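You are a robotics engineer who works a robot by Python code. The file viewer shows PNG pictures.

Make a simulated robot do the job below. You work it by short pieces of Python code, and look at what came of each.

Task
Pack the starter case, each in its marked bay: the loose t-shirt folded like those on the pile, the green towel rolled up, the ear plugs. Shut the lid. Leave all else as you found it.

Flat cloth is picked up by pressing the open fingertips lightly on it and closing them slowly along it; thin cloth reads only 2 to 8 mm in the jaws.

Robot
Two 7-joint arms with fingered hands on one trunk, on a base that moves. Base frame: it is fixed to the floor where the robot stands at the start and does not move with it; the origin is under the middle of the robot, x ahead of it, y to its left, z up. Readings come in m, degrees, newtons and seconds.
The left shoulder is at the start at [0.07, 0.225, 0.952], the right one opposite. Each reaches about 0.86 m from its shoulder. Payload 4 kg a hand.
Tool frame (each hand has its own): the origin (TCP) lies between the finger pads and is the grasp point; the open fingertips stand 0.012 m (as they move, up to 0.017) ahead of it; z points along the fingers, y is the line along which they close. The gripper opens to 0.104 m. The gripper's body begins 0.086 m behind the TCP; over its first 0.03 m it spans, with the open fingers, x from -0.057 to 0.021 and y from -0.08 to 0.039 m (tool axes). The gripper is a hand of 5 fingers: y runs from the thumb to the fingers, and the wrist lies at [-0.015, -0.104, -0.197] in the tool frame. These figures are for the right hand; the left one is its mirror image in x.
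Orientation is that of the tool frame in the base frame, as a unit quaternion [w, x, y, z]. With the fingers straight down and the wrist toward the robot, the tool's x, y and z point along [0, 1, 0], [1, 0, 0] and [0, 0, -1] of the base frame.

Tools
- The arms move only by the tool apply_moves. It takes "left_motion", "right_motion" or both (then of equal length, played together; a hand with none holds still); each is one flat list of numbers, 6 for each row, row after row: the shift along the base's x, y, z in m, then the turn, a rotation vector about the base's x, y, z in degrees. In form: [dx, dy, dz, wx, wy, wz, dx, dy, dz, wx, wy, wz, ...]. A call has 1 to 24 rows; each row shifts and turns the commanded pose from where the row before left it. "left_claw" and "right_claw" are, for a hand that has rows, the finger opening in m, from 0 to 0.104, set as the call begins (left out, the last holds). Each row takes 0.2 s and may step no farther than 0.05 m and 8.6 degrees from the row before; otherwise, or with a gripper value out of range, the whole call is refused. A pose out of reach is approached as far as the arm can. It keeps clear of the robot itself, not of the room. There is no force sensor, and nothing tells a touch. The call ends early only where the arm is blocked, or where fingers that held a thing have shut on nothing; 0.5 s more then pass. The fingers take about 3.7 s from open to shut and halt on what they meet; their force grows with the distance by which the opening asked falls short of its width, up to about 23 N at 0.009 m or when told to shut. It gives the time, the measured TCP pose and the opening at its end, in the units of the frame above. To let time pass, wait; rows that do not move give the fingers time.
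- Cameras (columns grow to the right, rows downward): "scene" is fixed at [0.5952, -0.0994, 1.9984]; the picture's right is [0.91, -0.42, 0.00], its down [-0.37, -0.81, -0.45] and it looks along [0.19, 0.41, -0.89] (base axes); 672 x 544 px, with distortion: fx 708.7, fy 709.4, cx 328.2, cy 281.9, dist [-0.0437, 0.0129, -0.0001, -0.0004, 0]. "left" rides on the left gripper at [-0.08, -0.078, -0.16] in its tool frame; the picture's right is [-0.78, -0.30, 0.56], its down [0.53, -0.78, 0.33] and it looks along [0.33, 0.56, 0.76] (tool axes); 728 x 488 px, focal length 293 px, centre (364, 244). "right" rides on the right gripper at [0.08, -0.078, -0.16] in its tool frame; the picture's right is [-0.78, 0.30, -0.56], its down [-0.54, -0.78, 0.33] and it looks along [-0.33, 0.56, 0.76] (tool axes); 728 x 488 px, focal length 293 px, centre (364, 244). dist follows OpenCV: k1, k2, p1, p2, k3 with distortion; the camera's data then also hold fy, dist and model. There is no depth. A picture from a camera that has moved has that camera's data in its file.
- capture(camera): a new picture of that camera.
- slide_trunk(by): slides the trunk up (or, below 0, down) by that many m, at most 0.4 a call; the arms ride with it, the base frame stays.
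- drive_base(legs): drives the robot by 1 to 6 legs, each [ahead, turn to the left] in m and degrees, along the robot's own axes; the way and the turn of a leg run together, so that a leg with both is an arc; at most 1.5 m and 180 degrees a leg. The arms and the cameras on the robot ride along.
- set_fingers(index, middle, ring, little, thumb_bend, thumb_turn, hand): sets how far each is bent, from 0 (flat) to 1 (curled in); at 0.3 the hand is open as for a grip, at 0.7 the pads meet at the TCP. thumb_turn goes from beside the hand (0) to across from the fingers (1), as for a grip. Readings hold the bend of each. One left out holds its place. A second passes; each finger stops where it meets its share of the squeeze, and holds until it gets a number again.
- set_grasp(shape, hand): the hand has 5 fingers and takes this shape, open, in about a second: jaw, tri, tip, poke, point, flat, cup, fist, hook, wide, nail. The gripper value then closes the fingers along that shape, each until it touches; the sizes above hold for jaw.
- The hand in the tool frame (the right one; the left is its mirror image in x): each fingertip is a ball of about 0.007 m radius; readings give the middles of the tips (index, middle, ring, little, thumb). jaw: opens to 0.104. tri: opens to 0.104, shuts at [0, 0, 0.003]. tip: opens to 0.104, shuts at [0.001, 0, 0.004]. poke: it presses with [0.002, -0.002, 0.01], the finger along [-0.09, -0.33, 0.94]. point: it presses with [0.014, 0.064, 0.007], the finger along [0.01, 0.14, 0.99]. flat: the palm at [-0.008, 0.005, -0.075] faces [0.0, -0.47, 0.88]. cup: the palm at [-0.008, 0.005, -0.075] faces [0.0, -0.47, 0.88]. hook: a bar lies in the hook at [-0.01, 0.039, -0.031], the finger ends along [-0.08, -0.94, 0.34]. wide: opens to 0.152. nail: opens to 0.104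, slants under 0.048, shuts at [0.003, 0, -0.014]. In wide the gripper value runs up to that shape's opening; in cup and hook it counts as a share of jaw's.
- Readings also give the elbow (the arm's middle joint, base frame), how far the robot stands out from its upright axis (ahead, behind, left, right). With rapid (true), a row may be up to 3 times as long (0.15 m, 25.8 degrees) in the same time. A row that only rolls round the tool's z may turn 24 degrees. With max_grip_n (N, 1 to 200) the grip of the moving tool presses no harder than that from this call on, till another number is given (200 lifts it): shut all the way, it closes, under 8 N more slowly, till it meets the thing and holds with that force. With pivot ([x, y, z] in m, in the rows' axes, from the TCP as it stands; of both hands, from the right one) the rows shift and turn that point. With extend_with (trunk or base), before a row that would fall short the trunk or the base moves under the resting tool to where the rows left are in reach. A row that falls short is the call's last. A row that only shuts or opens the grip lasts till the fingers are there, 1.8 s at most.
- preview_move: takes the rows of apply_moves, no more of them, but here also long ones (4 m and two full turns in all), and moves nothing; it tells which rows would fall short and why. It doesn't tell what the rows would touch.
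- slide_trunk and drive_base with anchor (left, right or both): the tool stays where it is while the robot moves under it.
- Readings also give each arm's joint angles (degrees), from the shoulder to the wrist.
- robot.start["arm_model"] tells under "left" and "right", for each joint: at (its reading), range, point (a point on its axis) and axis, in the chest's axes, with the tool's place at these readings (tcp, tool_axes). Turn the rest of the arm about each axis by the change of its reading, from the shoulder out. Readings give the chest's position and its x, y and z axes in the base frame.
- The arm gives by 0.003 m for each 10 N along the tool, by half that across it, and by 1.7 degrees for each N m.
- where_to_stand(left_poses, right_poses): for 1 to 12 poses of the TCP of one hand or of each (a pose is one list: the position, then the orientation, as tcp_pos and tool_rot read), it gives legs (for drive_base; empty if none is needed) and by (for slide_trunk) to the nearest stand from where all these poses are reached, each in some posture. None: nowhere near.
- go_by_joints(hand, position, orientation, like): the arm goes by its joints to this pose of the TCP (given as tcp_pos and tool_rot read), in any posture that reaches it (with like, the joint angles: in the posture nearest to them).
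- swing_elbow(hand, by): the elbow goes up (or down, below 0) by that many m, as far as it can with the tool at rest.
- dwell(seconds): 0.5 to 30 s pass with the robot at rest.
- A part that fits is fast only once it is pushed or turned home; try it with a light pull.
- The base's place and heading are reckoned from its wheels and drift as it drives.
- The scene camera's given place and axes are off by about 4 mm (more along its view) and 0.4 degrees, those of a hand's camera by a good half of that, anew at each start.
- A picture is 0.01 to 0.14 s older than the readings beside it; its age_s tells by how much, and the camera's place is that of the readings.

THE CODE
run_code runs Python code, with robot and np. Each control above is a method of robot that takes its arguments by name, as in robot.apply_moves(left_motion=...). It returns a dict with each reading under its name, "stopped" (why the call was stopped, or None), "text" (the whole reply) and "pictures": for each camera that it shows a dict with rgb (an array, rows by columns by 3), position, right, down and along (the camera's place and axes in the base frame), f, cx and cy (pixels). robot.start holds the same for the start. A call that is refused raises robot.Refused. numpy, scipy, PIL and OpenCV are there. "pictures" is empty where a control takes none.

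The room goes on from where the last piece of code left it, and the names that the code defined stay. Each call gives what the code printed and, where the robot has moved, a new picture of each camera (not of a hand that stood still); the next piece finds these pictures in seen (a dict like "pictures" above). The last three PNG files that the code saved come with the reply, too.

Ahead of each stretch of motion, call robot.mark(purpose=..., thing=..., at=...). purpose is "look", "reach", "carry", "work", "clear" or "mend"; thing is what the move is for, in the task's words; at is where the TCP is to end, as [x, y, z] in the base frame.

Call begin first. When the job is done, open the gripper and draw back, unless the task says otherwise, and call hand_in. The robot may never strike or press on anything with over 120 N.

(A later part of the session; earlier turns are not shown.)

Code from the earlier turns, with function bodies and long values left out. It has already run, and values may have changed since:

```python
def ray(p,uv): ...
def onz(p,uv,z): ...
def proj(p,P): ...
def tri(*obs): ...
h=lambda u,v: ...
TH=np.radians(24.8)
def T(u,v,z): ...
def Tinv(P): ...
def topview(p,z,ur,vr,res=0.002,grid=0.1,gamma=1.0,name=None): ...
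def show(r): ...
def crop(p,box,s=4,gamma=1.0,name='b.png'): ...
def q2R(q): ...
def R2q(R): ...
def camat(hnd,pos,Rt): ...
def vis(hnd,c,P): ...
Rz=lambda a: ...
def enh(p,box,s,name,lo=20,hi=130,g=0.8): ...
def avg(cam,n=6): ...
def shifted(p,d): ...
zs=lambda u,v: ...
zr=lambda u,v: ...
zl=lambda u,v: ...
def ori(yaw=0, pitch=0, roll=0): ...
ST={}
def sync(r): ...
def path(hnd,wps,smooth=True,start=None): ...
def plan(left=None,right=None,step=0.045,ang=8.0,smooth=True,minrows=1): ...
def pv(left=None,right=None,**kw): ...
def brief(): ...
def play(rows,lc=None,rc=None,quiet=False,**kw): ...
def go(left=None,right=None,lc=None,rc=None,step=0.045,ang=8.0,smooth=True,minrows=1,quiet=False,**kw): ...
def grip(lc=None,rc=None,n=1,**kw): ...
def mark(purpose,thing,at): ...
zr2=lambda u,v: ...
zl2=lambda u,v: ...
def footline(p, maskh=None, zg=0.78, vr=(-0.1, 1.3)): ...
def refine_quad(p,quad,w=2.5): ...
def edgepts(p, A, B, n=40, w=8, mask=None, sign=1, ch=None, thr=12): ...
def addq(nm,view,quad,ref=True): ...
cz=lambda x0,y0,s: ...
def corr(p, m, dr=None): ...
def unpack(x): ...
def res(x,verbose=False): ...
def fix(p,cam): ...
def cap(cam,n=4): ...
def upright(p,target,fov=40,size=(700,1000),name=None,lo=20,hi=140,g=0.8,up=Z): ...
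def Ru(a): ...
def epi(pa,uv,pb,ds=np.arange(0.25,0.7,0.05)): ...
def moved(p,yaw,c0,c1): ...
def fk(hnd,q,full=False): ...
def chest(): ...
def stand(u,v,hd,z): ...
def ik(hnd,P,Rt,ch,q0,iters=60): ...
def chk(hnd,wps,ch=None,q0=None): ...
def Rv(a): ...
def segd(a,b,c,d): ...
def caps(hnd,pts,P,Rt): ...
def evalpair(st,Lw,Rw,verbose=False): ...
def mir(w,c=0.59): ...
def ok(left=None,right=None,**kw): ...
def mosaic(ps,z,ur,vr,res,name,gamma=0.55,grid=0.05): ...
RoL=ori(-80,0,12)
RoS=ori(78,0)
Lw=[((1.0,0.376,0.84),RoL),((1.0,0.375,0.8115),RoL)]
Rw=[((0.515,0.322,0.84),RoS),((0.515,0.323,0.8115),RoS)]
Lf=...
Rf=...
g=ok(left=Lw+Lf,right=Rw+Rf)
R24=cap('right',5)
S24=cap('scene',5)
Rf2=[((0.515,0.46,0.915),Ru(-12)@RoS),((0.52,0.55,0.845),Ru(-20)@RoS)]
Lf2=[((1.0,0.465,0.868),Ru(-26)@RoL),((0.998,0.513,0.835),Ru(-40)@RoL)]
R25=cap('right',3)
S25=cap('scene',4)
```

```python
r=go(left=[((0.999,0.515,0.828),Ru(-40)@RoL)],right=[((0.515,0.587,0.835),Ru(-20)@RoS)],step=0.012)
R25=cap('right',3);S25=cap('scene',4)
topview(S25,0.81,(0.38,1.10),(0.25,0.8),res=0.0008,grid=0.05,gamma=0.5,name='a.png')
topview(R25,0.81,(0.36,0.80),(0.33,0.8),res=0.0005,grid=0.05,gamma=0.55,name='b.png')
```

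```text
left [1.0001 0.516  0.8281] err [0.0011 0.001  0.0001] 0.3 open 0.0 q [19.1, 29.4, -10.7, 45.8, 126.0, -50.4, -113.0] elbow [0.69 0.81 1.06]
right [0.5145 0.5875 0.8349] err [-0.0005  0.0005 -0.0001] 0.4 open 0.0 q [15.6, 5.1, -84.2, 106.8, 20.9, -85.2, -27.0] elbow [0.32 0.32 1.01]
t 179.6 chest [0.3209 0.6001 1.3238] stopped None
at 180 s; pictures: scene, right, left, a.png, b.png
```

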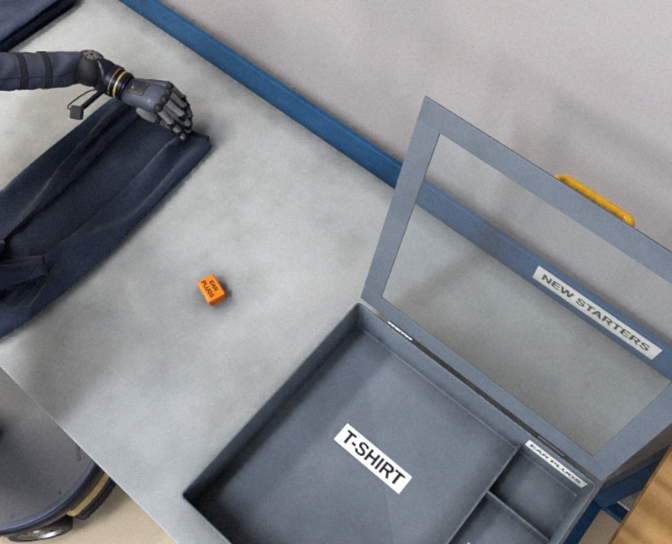

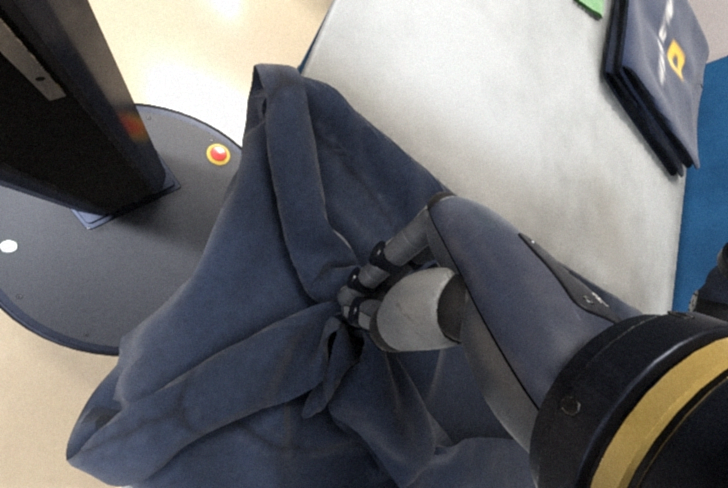

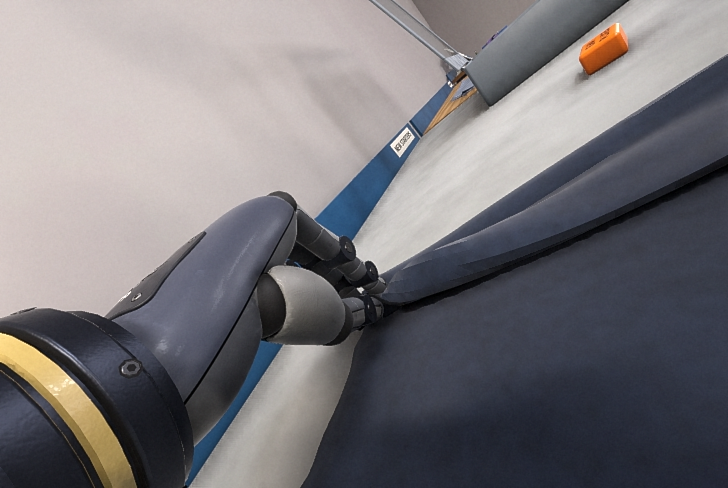

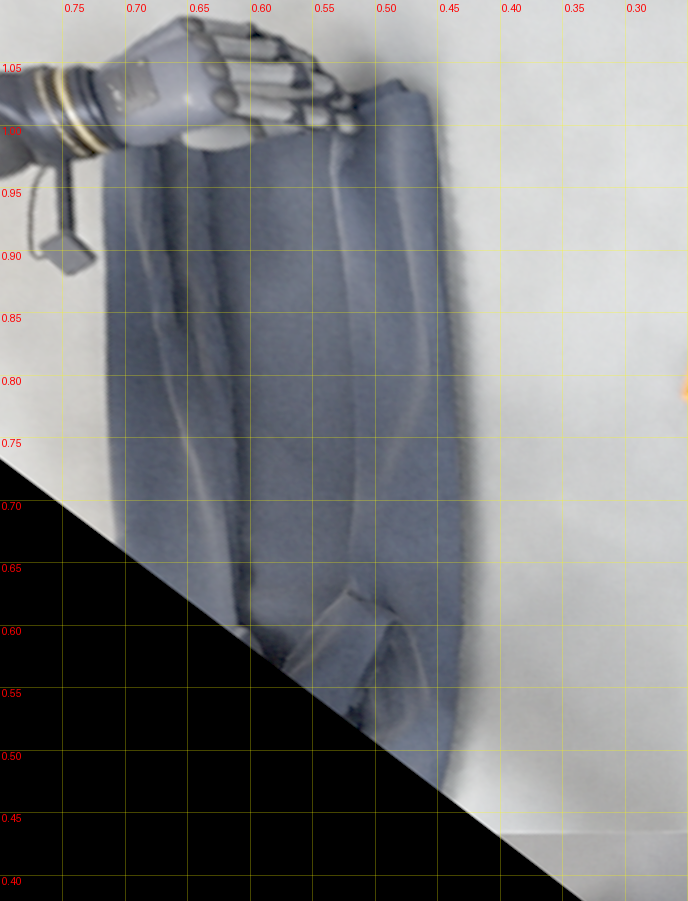

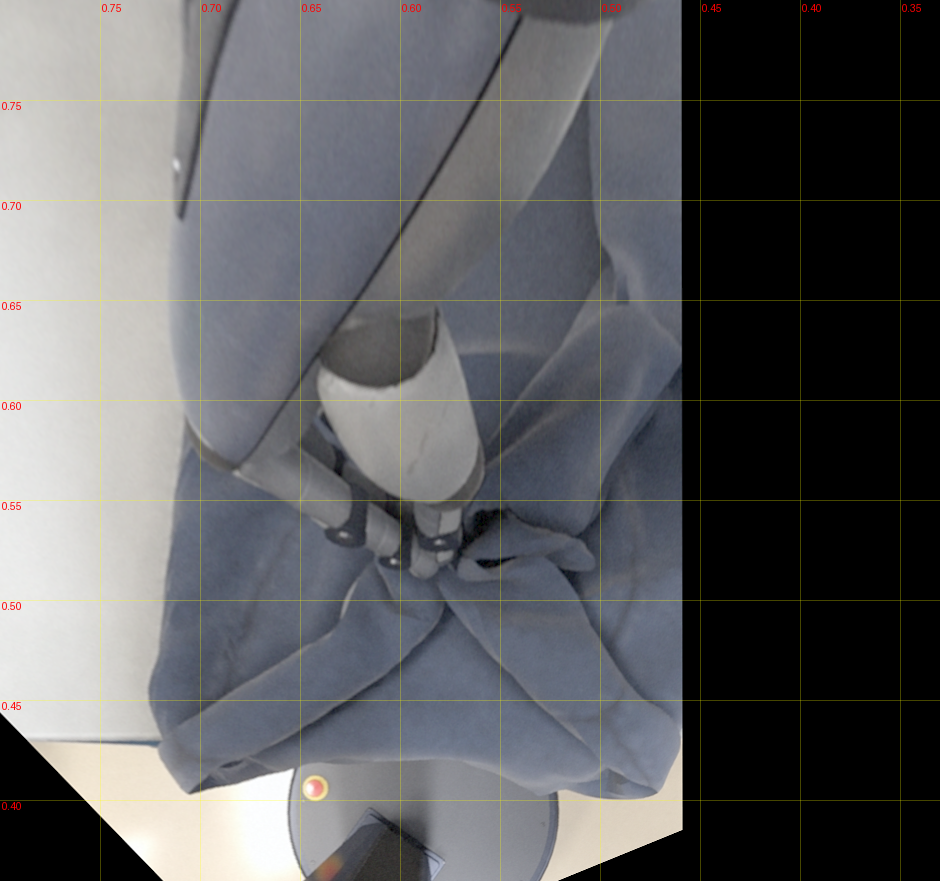

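```python
mark('clear','loose t-shirt',(0.95,0.62,0.97))
Lw=[((0.995,0.55,0.857),Ru(-38)@RoL),((0.95,0.60,0.96),Ru(-10)@ori(-85,0,15))]
Rw=[((0.52,0.58,0.865),Ru(-15)@RoS),((0.62,0.40,0.98),ori(60,0))]
g=ok(left=Lw,right=Rw);print(g)
if g[0]:
    r=grip(lc=0.028,rc=0.028,n=1,quiet=True)
    r=go(left=Lw,right=Rw,step=0.035)
```

```text
(True, 'ok 7')
left [0.9514 0.6006 0.9604] err [0.0014 0.0006 0.0004] 0.2 open 0.029 q [15.2, 72.7, -35.6, 100.4, 91.3, -28.2, -47.1] elbow [0.73 0.97 1.22]
right [0.6201 0.4001 0.9806] err [0.0001 0.0001 0.0006] 0.2 open 0.0276 q [27.7, 20.7, -46.5, 116.2, 59.3, -85.9, -32.5] elbow [0.32 0.2  1.05]
t 183.6 chest [0.3209 0.6001 1.3245] stopped None
at 184 s; pictures: scene, right, left
```

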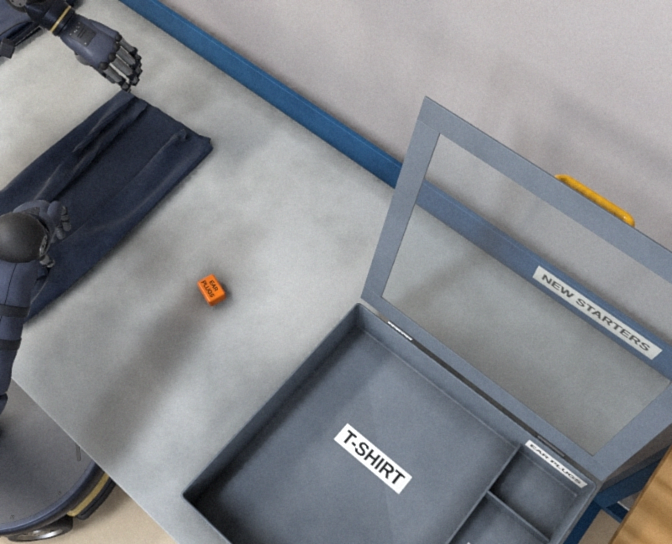

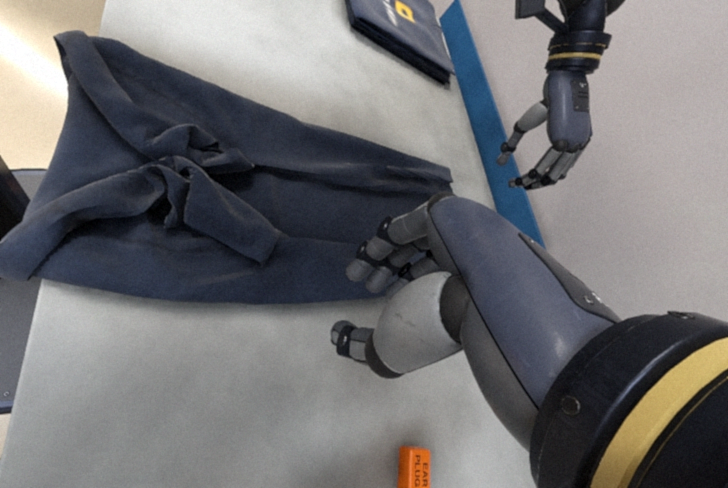

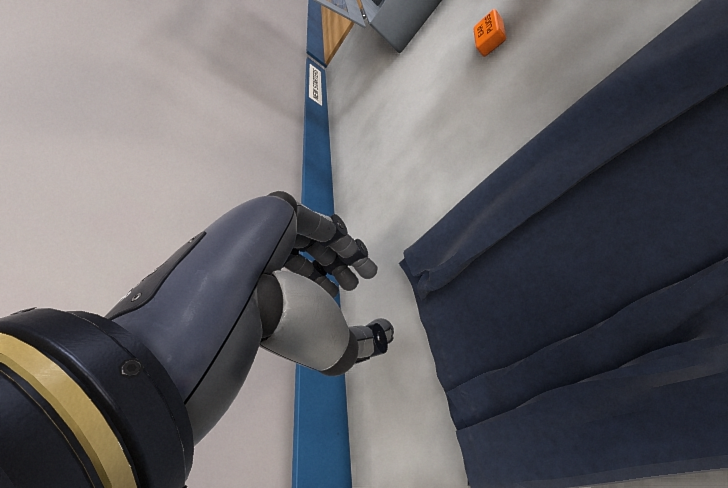

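```python
R26=cap('right',5);S26=cap('scene',4);L26=cap('left',3)
mosaic([(R26,'right'),(L26,'left')],0.81,(0.33,1.10),(0.35,0.82),0.0007,'a.png')
enh(R26,(0,20,330,310),4,'b.png',lo=15,hi=110)
enh(L26,(380,180,728,488),3,'c.png',lo=15,hi=110)
```

```text
at 184 s; pictures: a.png, b.png, c.png
```

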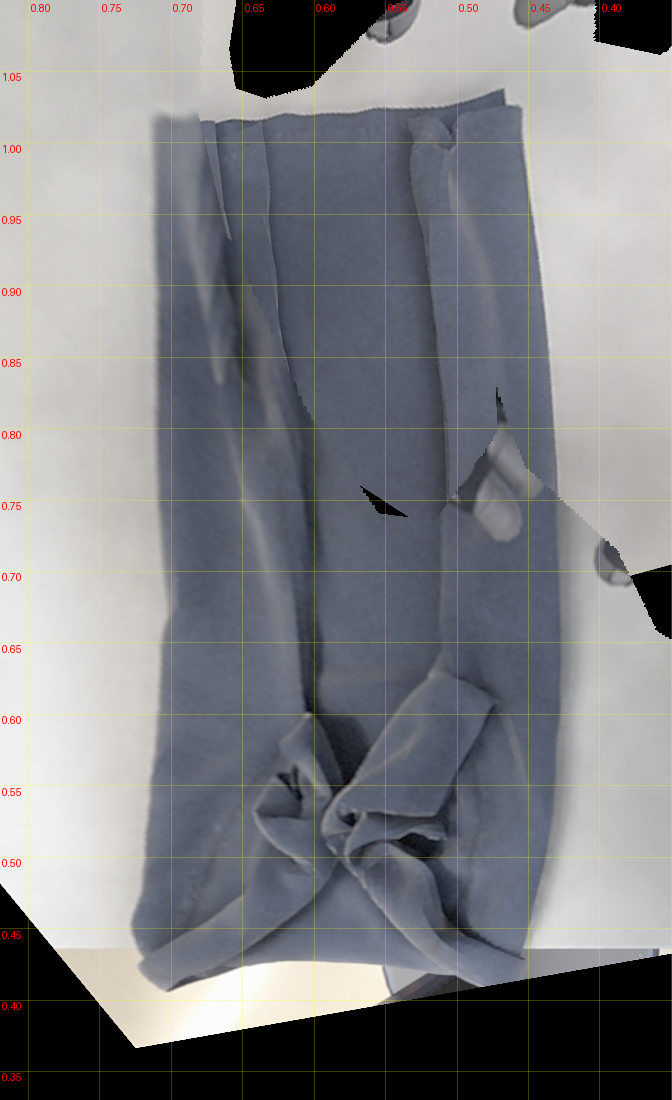

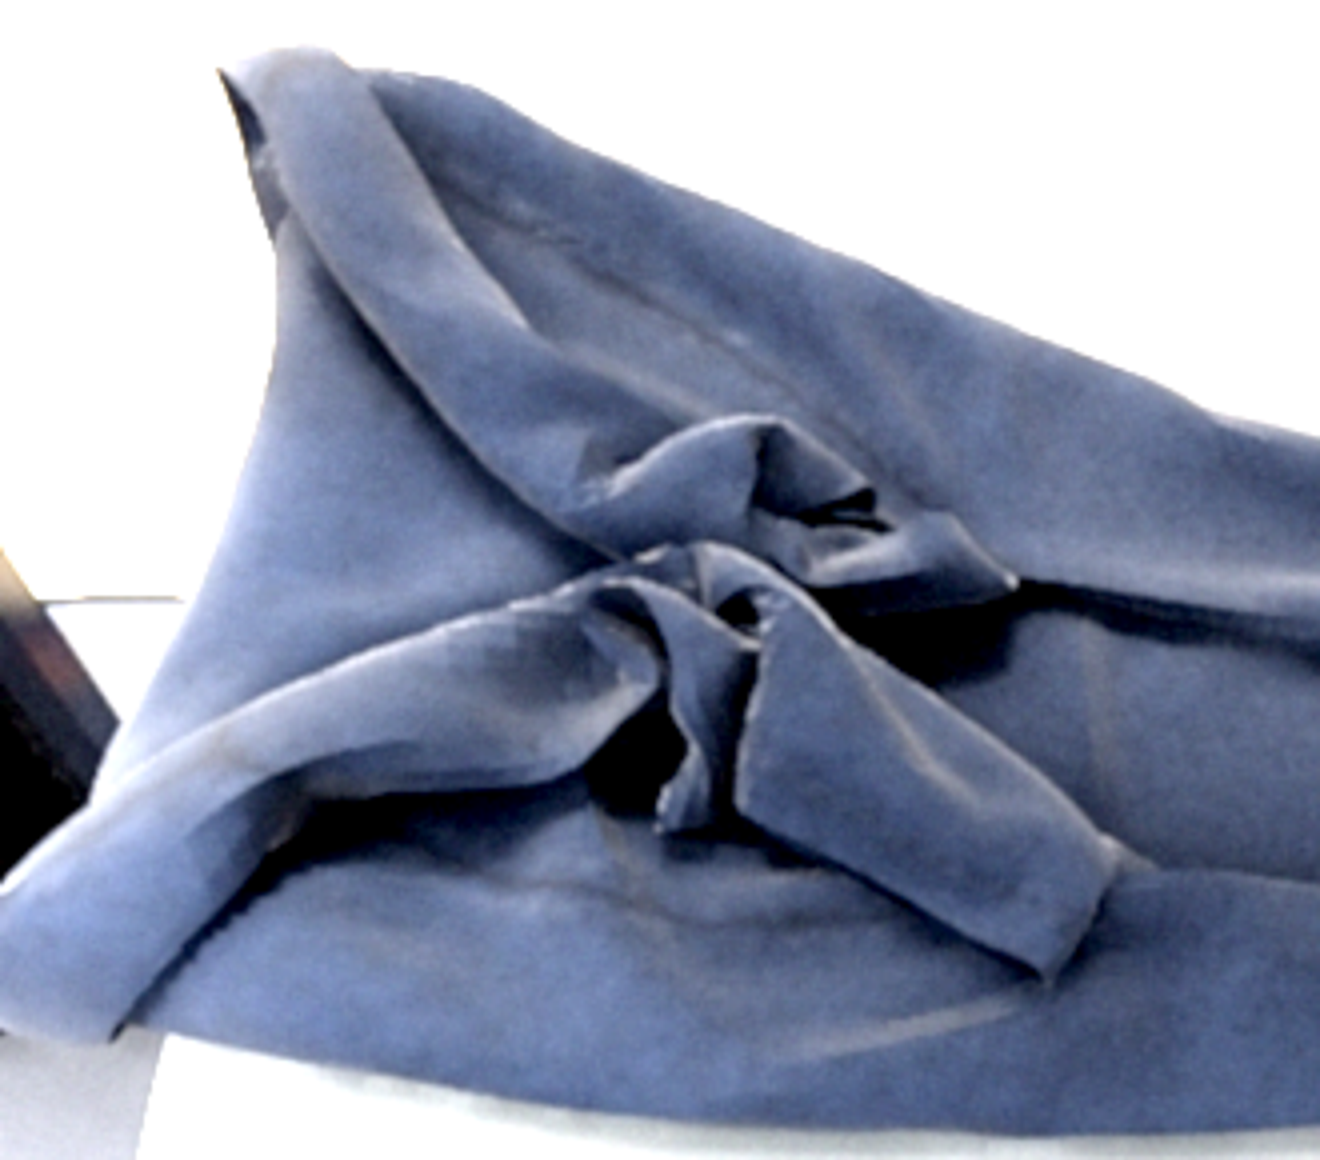

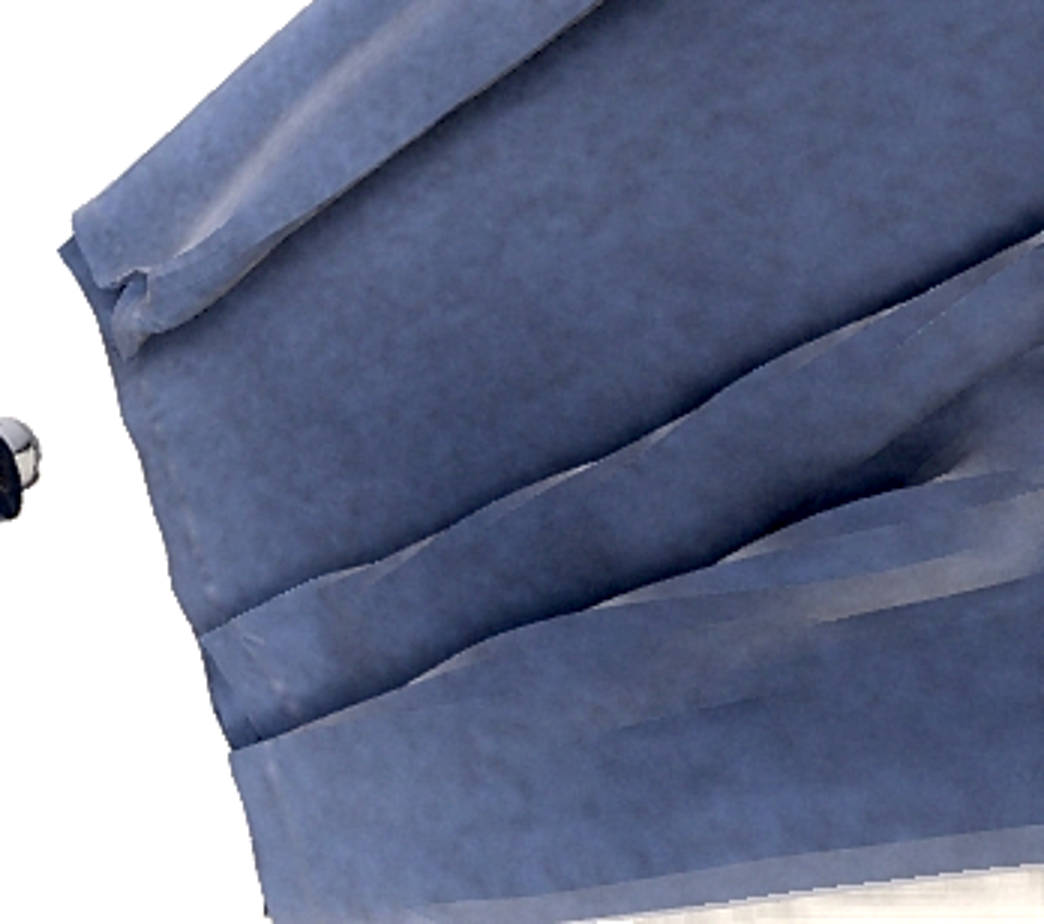

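```python
mark('reach','loose t-shirt',(1.0,0.46,0.86))
hd=ST['robot x, y, heading'][2]-np.degrees(TH);print(hd)
r=robot.drive_base(legs=[[0.03,float(-hd)]]);sync(r);brief();print(r['robot x, y, heading'])
def side(hnd,lean,pitch=0,yaw=90):
    # pinch along v, thumb outside; lean>0 tips the fingers away from the robot
    return Rv(-lean)@ori(-yaw if hnd=='left' else yaw,pitch)
print(Tinv(side('left',20,8)[:,2]))
for lean in(15,20,25):
    Lw=[((0.98,0.70,0.88),side('left',lean,8,80)),((0.995,0.70,0.812),side('left',lean,8,80))];Rw=[((0.99,0.47,0.88),side('right',lean,8,80)),((1.005,0.47,0.812),side('right',lean,8,80))]
    print(lean,ok(left=Lw,right=Rw))
```

```text
-35.2
left [0.8546 0.9664 0.9605] err [0. 0. 0.] 0.0 open 0.029 q [15.1, 72.7, -35.6, 100.5, 91.1, -28.2, -46.9] elbow [0.45 1.13 1.22]
right [0.7081 0.6085 0.9805] err [0. 0. 0.] 0.0 open 0.0276 q [27.7, 20.8, -46.5, 116.2, 59.4, -85.9, -32.5] elbow [0.58 0.27 1.05]
t 185.9 chest [0.3485 0.591  1.3245] stopped None
[0.0702, 0.6841, 25.8]
[ 0.3387 -0.1392 -0.9305]
15 (True, 'ok 10')
20 (True, 'ok 10')
25 (True, 'ok 10')
at 186 s; pictures: scene, right, left
```

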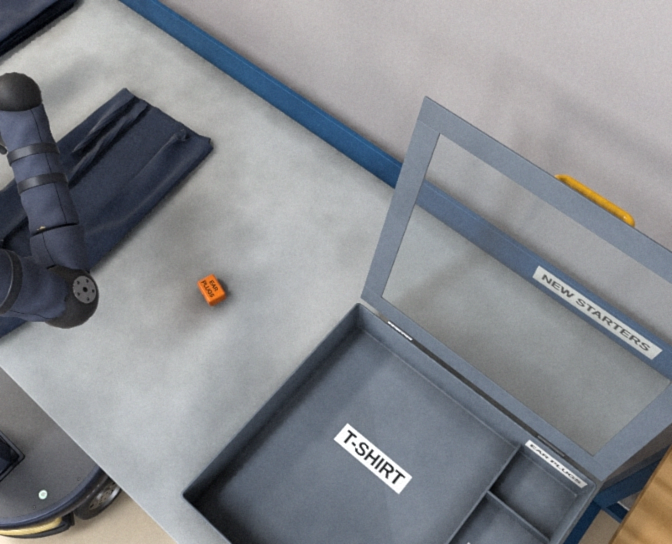

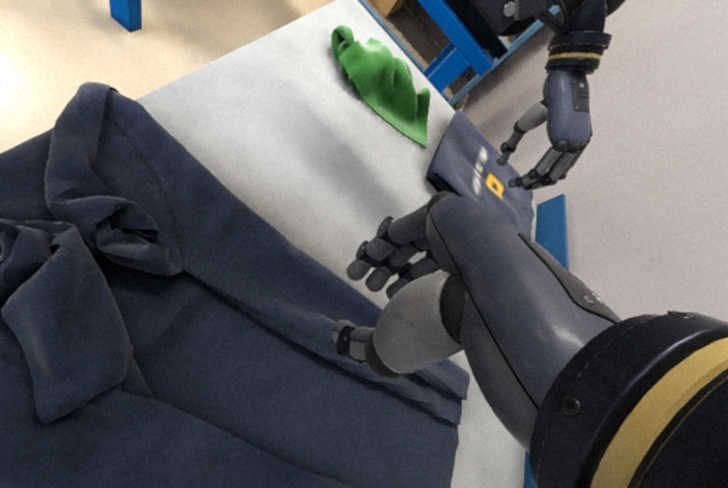

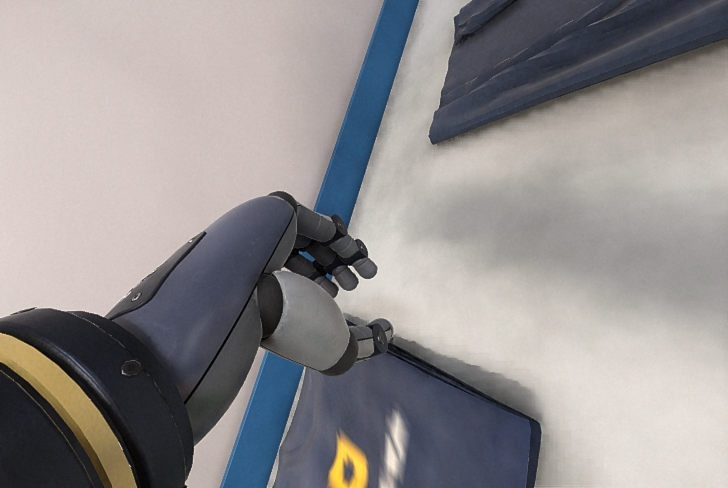

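```python
R27=cap('right',3)
for nm,a,b in[('right cuff end',(265.5,264),(45,421)),('left cuff end',(254,165),(184,271)),('bunch top',(175,156),(70,226))]:
    X,e=tri((R26,a),(R27,b));print(nm,Tinv(X),e)
SL=side('left',15,7,85);SR=side('right',15,7,85)
r=go(left=[((0.98,0.715,0.87),SL)],right=[((0.99,0.46,0.87),SR)],lc=0.04,rc=0.04)
L28=cap('left',3);R28=cap('right',3)
topview(L28,0.805,(0.86,1.08),(0.56,0.80),res=0.0003,grid=0.025,gamma=0.55,name='a.png')
topview(R28,0.805,(0.86,1.08),(0.38,0.62),res=0.0003,grid=0.025,gamma=0.55,name='b.png')
```

```text
right cuff end [0.6082 0.4705 0.8244] [0.0012, 0.0012]
left cuff end [0.6016 0.6073 0.8078] [0.0005, 0.0005]
bunch top [0.5164 0.582  0.8277] [0.0002, 0.0002]
left [0.9794 0.7158 0.8705] err [-0.0006  0.0008  0.0005] 0.3 open 0.0396 q [45.5, 21.2, -48.2, 52.5, 89.5, -56.1, -90.0] elbow [0.65 0.93 1.12]
right [0.99   0.4608 0.871 ] err [0.     0.0008 0.001 ] 0.3 open 0.0389 q [41.1, 18.4, -31.6, 51.5, 78.0, -63.0, -92.7] elbow [0.64 0.28 1.1 ]
t 188.0 chest [0.3476 0.5924 1.3244] stopped None
at 188 s; pictures: scene, right, left, a.png, b.png
```

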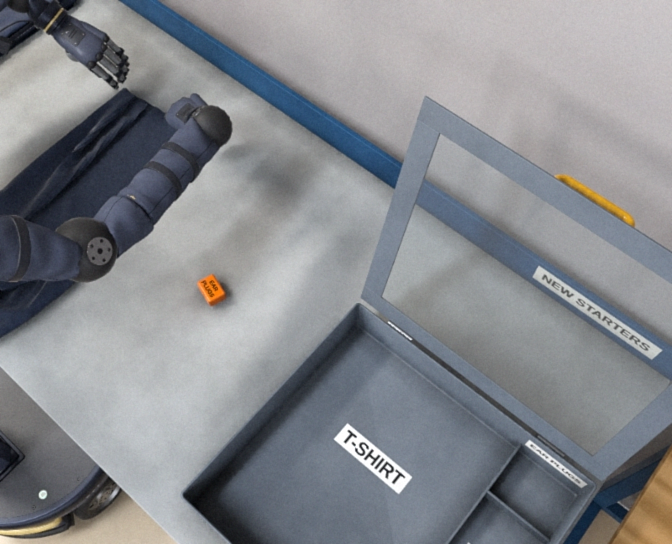

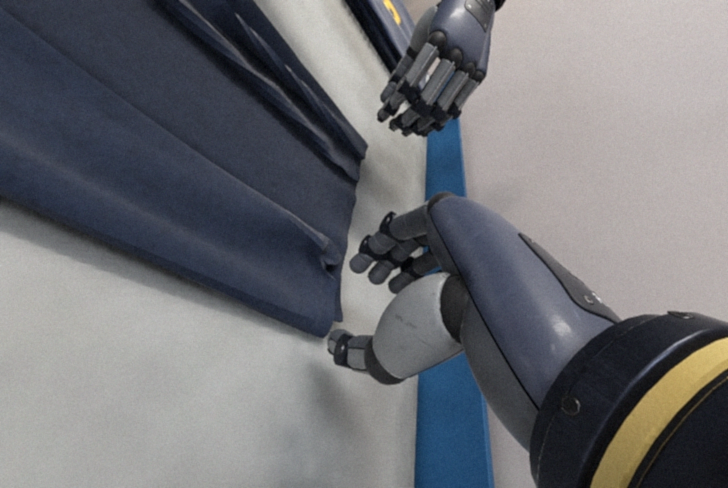

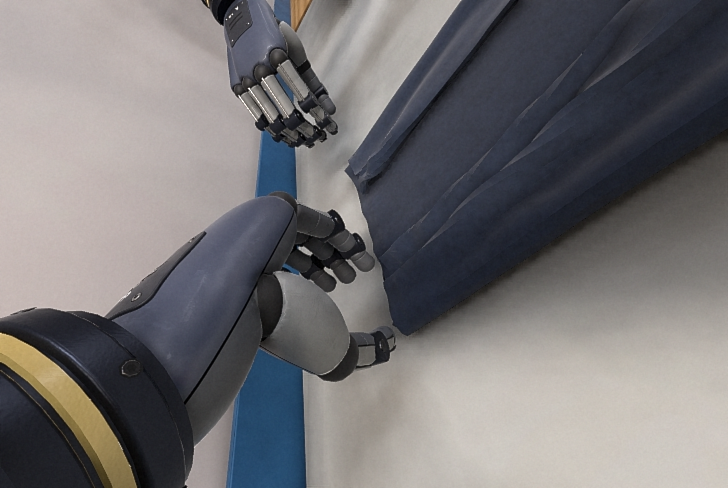

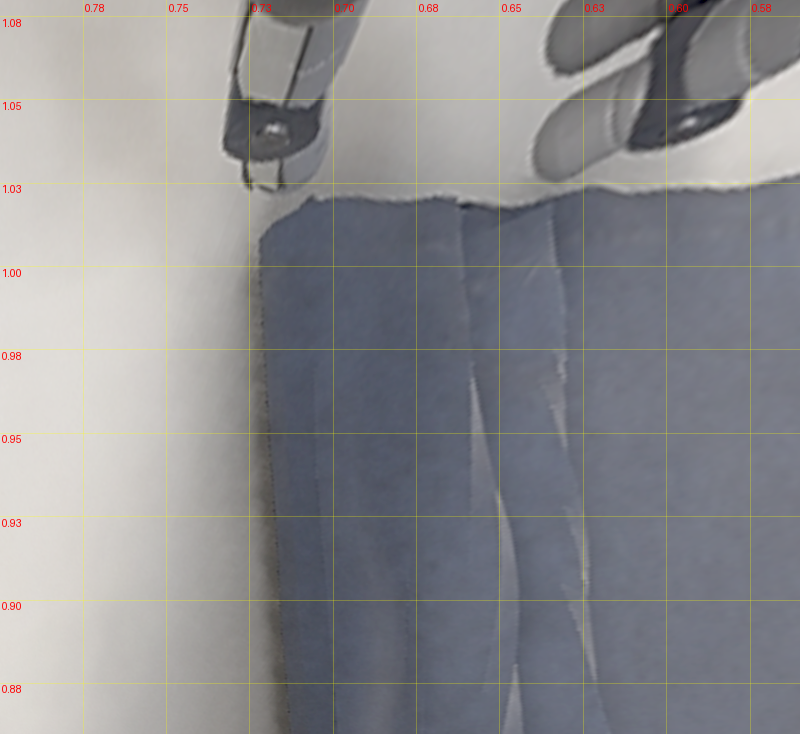

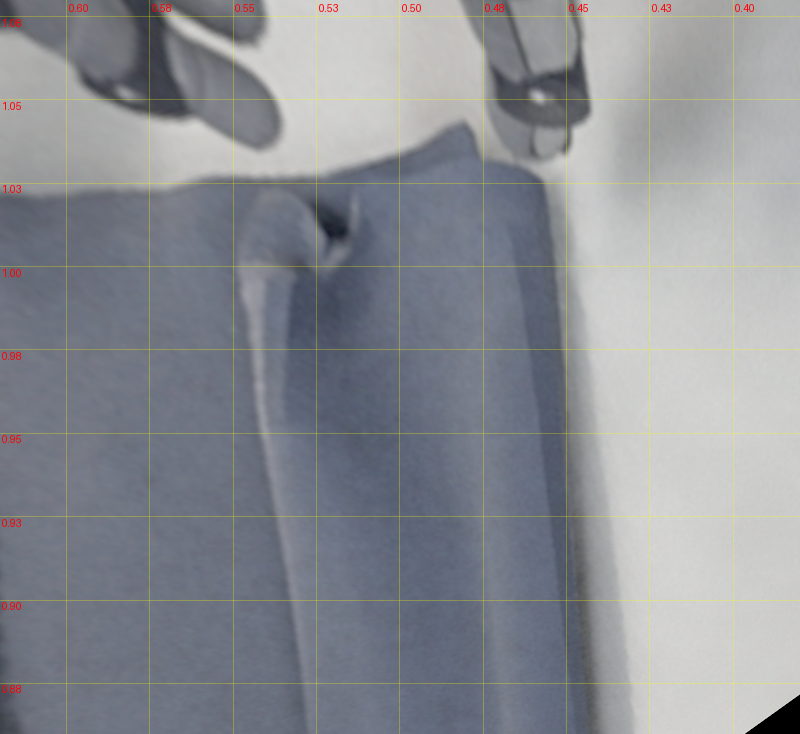

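```python
r=go(left=[((0.989,0.705,0.835),SL),((0.99,0.7035,0.8115),SL)],right=[((0.999,0.471,0.835),SR),((1.0,0.4725,0.8115),SR)],step=0.016)
r=go(left=[((0.99,0.685,0.8095),SL)],right=[((1.0,0.491,0.8095),SR)],lc=0.0,rc=0.0,minrows=8,quiet=True)
r=grip(lc=0.0,rc=0.0,n=1);print(r['left_fingertips'],r['right_fingertips'])
mark('work','loose t-shirt',(0.43,0.49,0.84))
r=go(left=[((0.97,0.69,0.88),side('left',20,7,85))],right=[((0.978,0.486,0.88),side('right',20,7,85))],step=0.02)
```

```text
left [0.99   0.7036 0.816 ] err [0.     0.0001 0.0045] 0.0 open 0.0403 q [47.9, 10.8, -45.0, 29.9, 92.3, -54.5, -106.4] elbow [0.67 0.87 1.12]
right [0.9998 0.4724 0.8158] err [-0.0002 -0.0001  0.0043] 0.4 open 0.0391 q [46.1, 10.0, -29.8, 28.5, 80.3, -58.6, -108.6] elbow [0.67 0.32 1.11]
t 189.3 chest [0.3458 0.5914 1.3247] stopped None
left [0.9903 0.684  0.8146] err [ 0.0003 -0.001   0.0051] 0.2 open 0.0 q [48.1, 8.8, -45.0, 29.0, 91.7, -53.4, -105.9] elbow [0.67 0.86 1.12]
right [1.0005 0.49   0.8141] err [ 0.0005 -0.001   0.0046] 0.4 open 0.0 q [46.3, 8.3, -30.1, 28.0, 79.6, -57.2, -107.7] elbow [0.67 0.33 1.11]
t 192.2 chest [0.3461 0.5912 1.3245] stopped None
[[-0.001, 0.0061, 0.0047], [0.0119, 0.0019, 0.0045], [0.0267, 0.0001, -0.0003], [0.0434, 0.0009, -0.012], [0.0021, -0.0114, 0.0029]] [[0.0075, 0.0001, 0.0037], [-0.01, 0.0054, 0.0043], [-0.0263, 0.0003, 0.0006], [-0.0433, 0.0023, -0.0125], [-0.0019, -0.012, 0.0035]]
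left [0.9701 0.6905 0.881 ] err [0.0001 0.0005 0.001 ] 0.4 open 0.0 q [42.8, 23.8, -50.8, 63.4, 86.1, -49.4, -84.4] elbow [0.63 0.94 1.11]
right [0.9773 0.4862 0.8804] err [-0.0007  0.0002  0.0004] 0.2 open 0.0 q [35.4, 19.4, -31.5, 63.7, 73.7, -58.6, -87.5] elbow [0.62 0.27 1.08]
t 194.3 chest [0.3488 0.5913 1.3245] stopped None
at 195 s; pictures: scene, right, left
```

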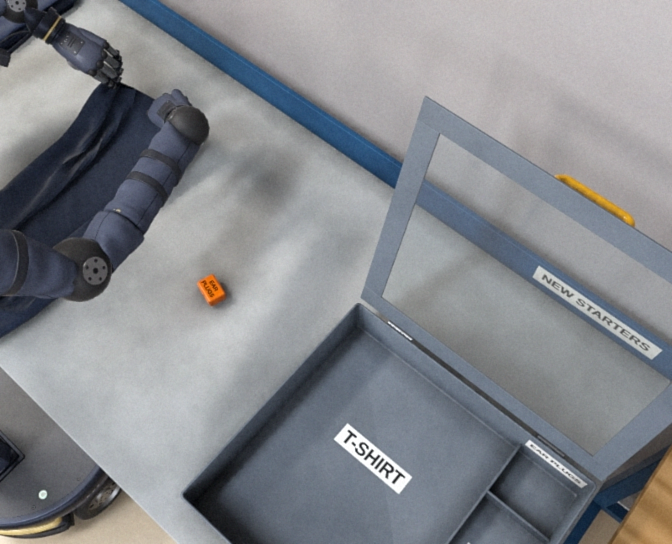

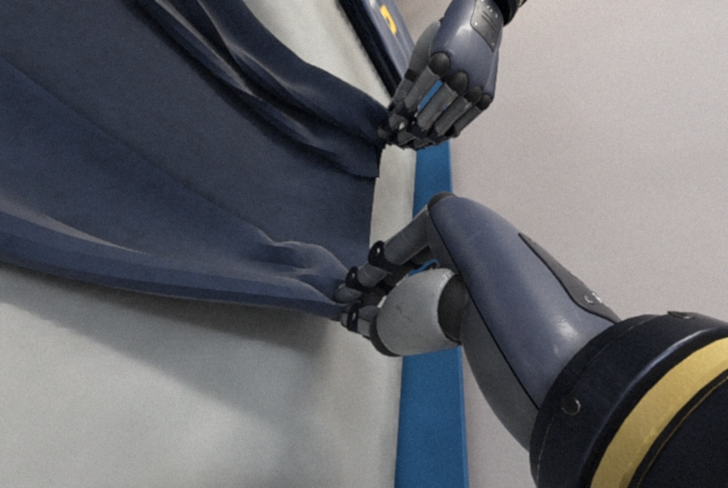

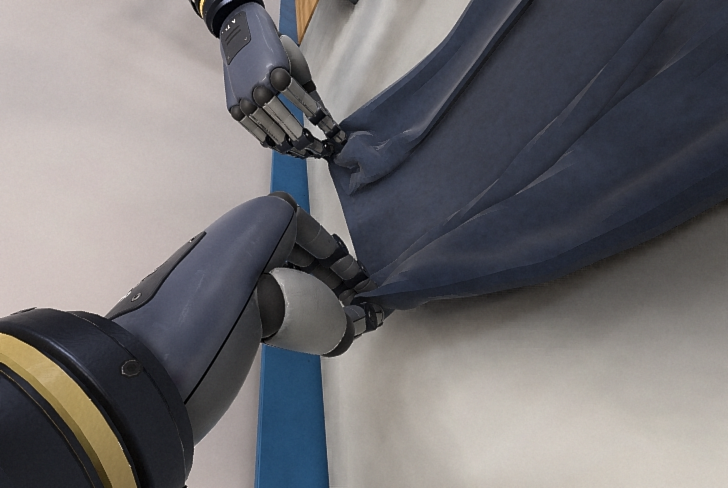

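```python
L29=cap('left',2);R29=cap('right',3)
upright(L29,T(.98,.58,.86),fov=55,size=(1100,700),name='a.png',lo=15,hi=120)
upright(R29,T(.98,.58,.86),fov=55,size=(1100,700),name='b.png',lo=15,hi=120)
for x in epi(L29,(345,220),R29,np.arange(.22,.36,.02)):print(x)
```

```text
(0.22, array([387., 147.]), array([0.962, 0.631, 0.894]))
(0.24, array([384., 170.]), array([0.974, 0.618, 0.885]))
(0.26, array([380., 192.]), array([0.986, 0.604, 0.876]))
(0.28, array([376., 213.]), array([0.997, 0.59 , 0.867]))
(0.3, array([373., 234.]), array([1.009, 0.577, 0.858]))
(0.32, array([369., 255.]), array([1.021, 0.563, 0.849]))
(0.34, array([366., 275.]), array([1.032, 0.55 , 0.84 ]))
at 196 s; pictures: a.png, b.png
```

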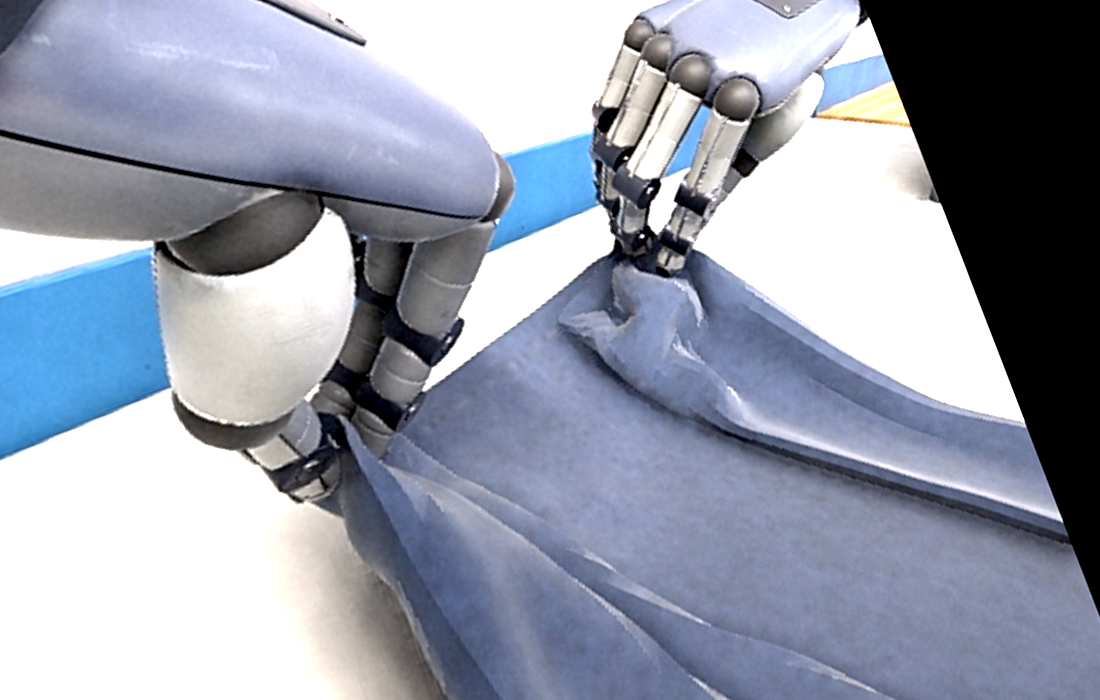

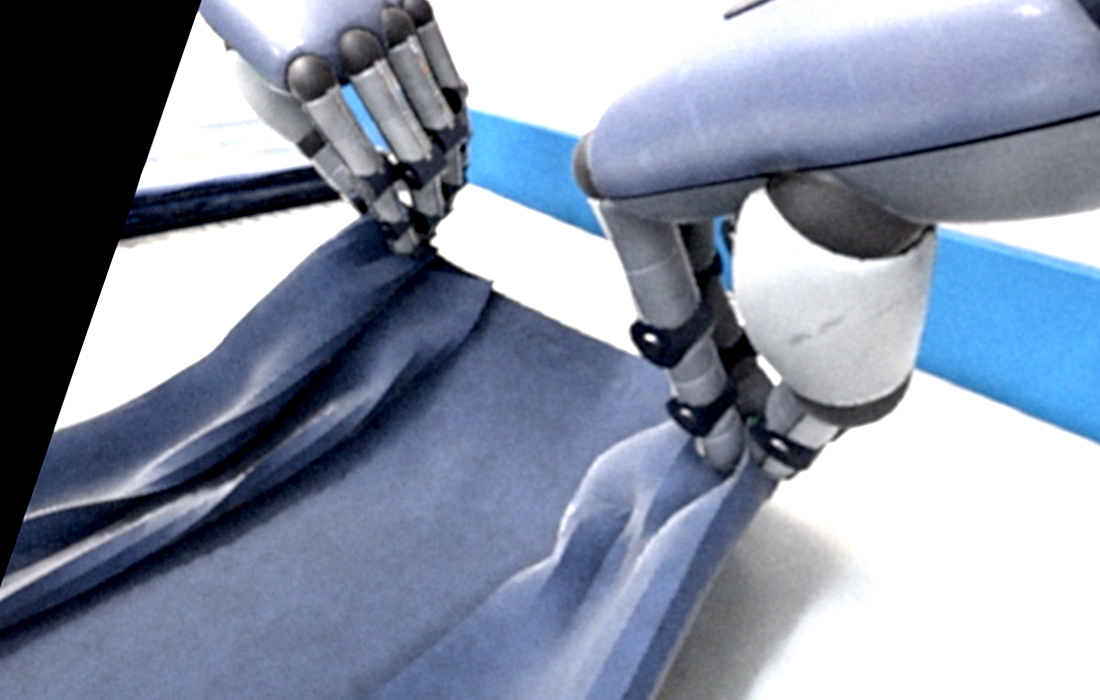

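```python
def both(pts,vl,vr,du=0.008,pitch=7,yaw=85):
    return [((u,vl,z),side('left',ln,pitch,yaw)) for u,z,ln in pts],[((u+du,vr,z),side('right',ln,pitch,yaw)) for u,z,ln in pts]
Lw,Rw=both([(0.92,0.96,27),(0.82,1.02,35)],0.69,0.483)
g=ok(left=Lw,right=Rw);print(g)
r=go(left=Lw,right=Rw,step=0.035,quiet=True)
r=robot.drive_base(legs=[[-0.22,0]]);sync(r);brief()
Lw,Rw=both([(0.50,0.945,45),(0.445,0.87,50)],0.692,0.483,du=0)
g=ok(left=Lw,right=Rw);print(g)
if g[0]: r=go(left=Lw,right=Rw,step=0.03)
```

```text
(True, 'ok 5')
left [0.597  0.6883 1.0197] err [0. 0. 0.] 0.0 open 0.0 q [27.8, 49.5, -47.0, 123.4, 56.4, -43.8, -45.8] elbow [0.3  1.06 1.13]
right [0.6055 0.4811 1.0199] err [0. 0. 0.] 0.0 open 0.0 q [12.3, 39.7, -24.9, 123.6, 57.8, -56.1, -58.4] elbow [0.28 0.16 1.08]
t 200.8 chest [0.1276 0.587  1.3245] stopped None
(True, 'ok 5')
left [0.446  0.692  0.8703] err [ 0.001  -0.      0.0003] 0.2 open 0.0 q [-19.8, 46.9, -41.4, 120.4, 8.2, -8.2, -47.1] elbow [0.12 1.04 1.1 ]
right [0.4451 0.4831 0.8697] err [ 0.0001  0.0001 -0.0003] 0.2 open 0.0 q [-28.2, 42.7, -32.0, 121.1, 33.2, -8.9, -75.7] elbow [0.1  0.15 1.1 ]
t 204.0 chest [0.1267 0.587  1.3241] stopped None
at 204 s; pictures: scene, right, left
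```

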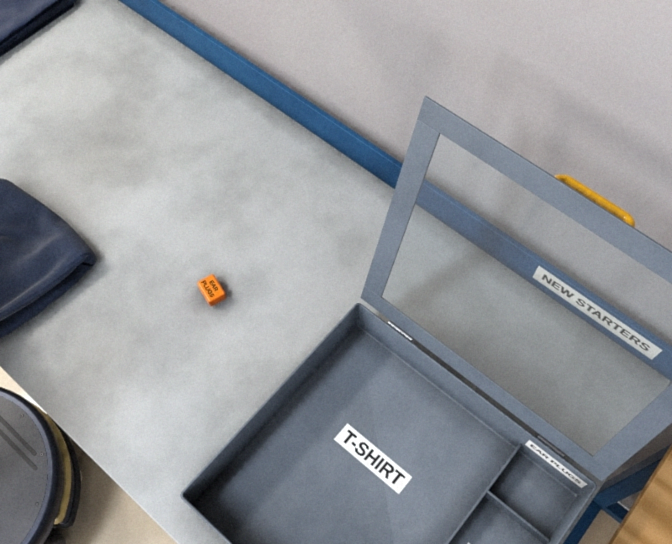

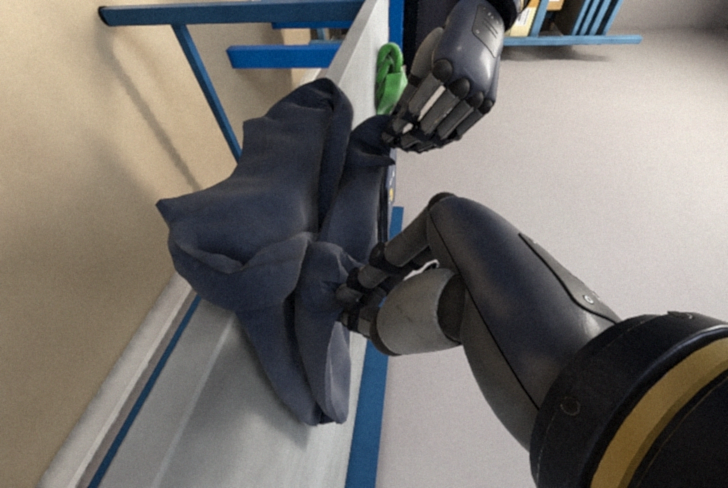

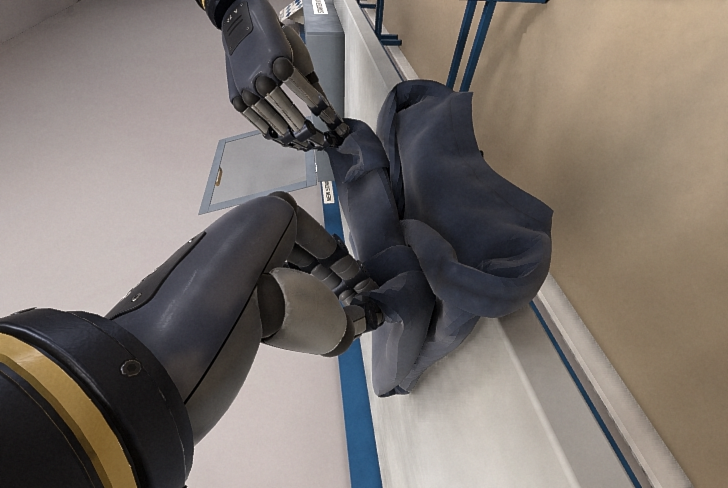

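```python
L30=cap('left',2);R30=cap('right',3);S30=cap('scene',3)
a=upright(L30,T(.43,.585,.82),fov=62,size=(1200,750),name='a.png',lo=15,hi=120)
b=upright(R30,T(.43,.585,.82),fov=62,size=(1200,750),name='b.png',lo=15,hi=120)
topview(S30,0.815,(0.38,0.85),(0.33,0.8),res=0.0008,grid=0.05,gamma=0.5,name='c.png')
print('left neck',[Tinv(x) if i==0 else x for i,x in enumerate(tri((L30,(553,209)),(R30,(243,121))))])
print('right neck',[Tinv(x) if i==0 else x for i,x in enumerate(tri((L30,(472,93)),(R30,(156,202))))])
```

```text
left neck [array([0.4174, 0.6514, 0.7248]), [0.0007, 0.0007]]
right neck [array([0.3955, 0.5095, 0.7378]), [0.0004, 0.0004]]
at 209 s; pictures: a.png, b.png, c.png
```

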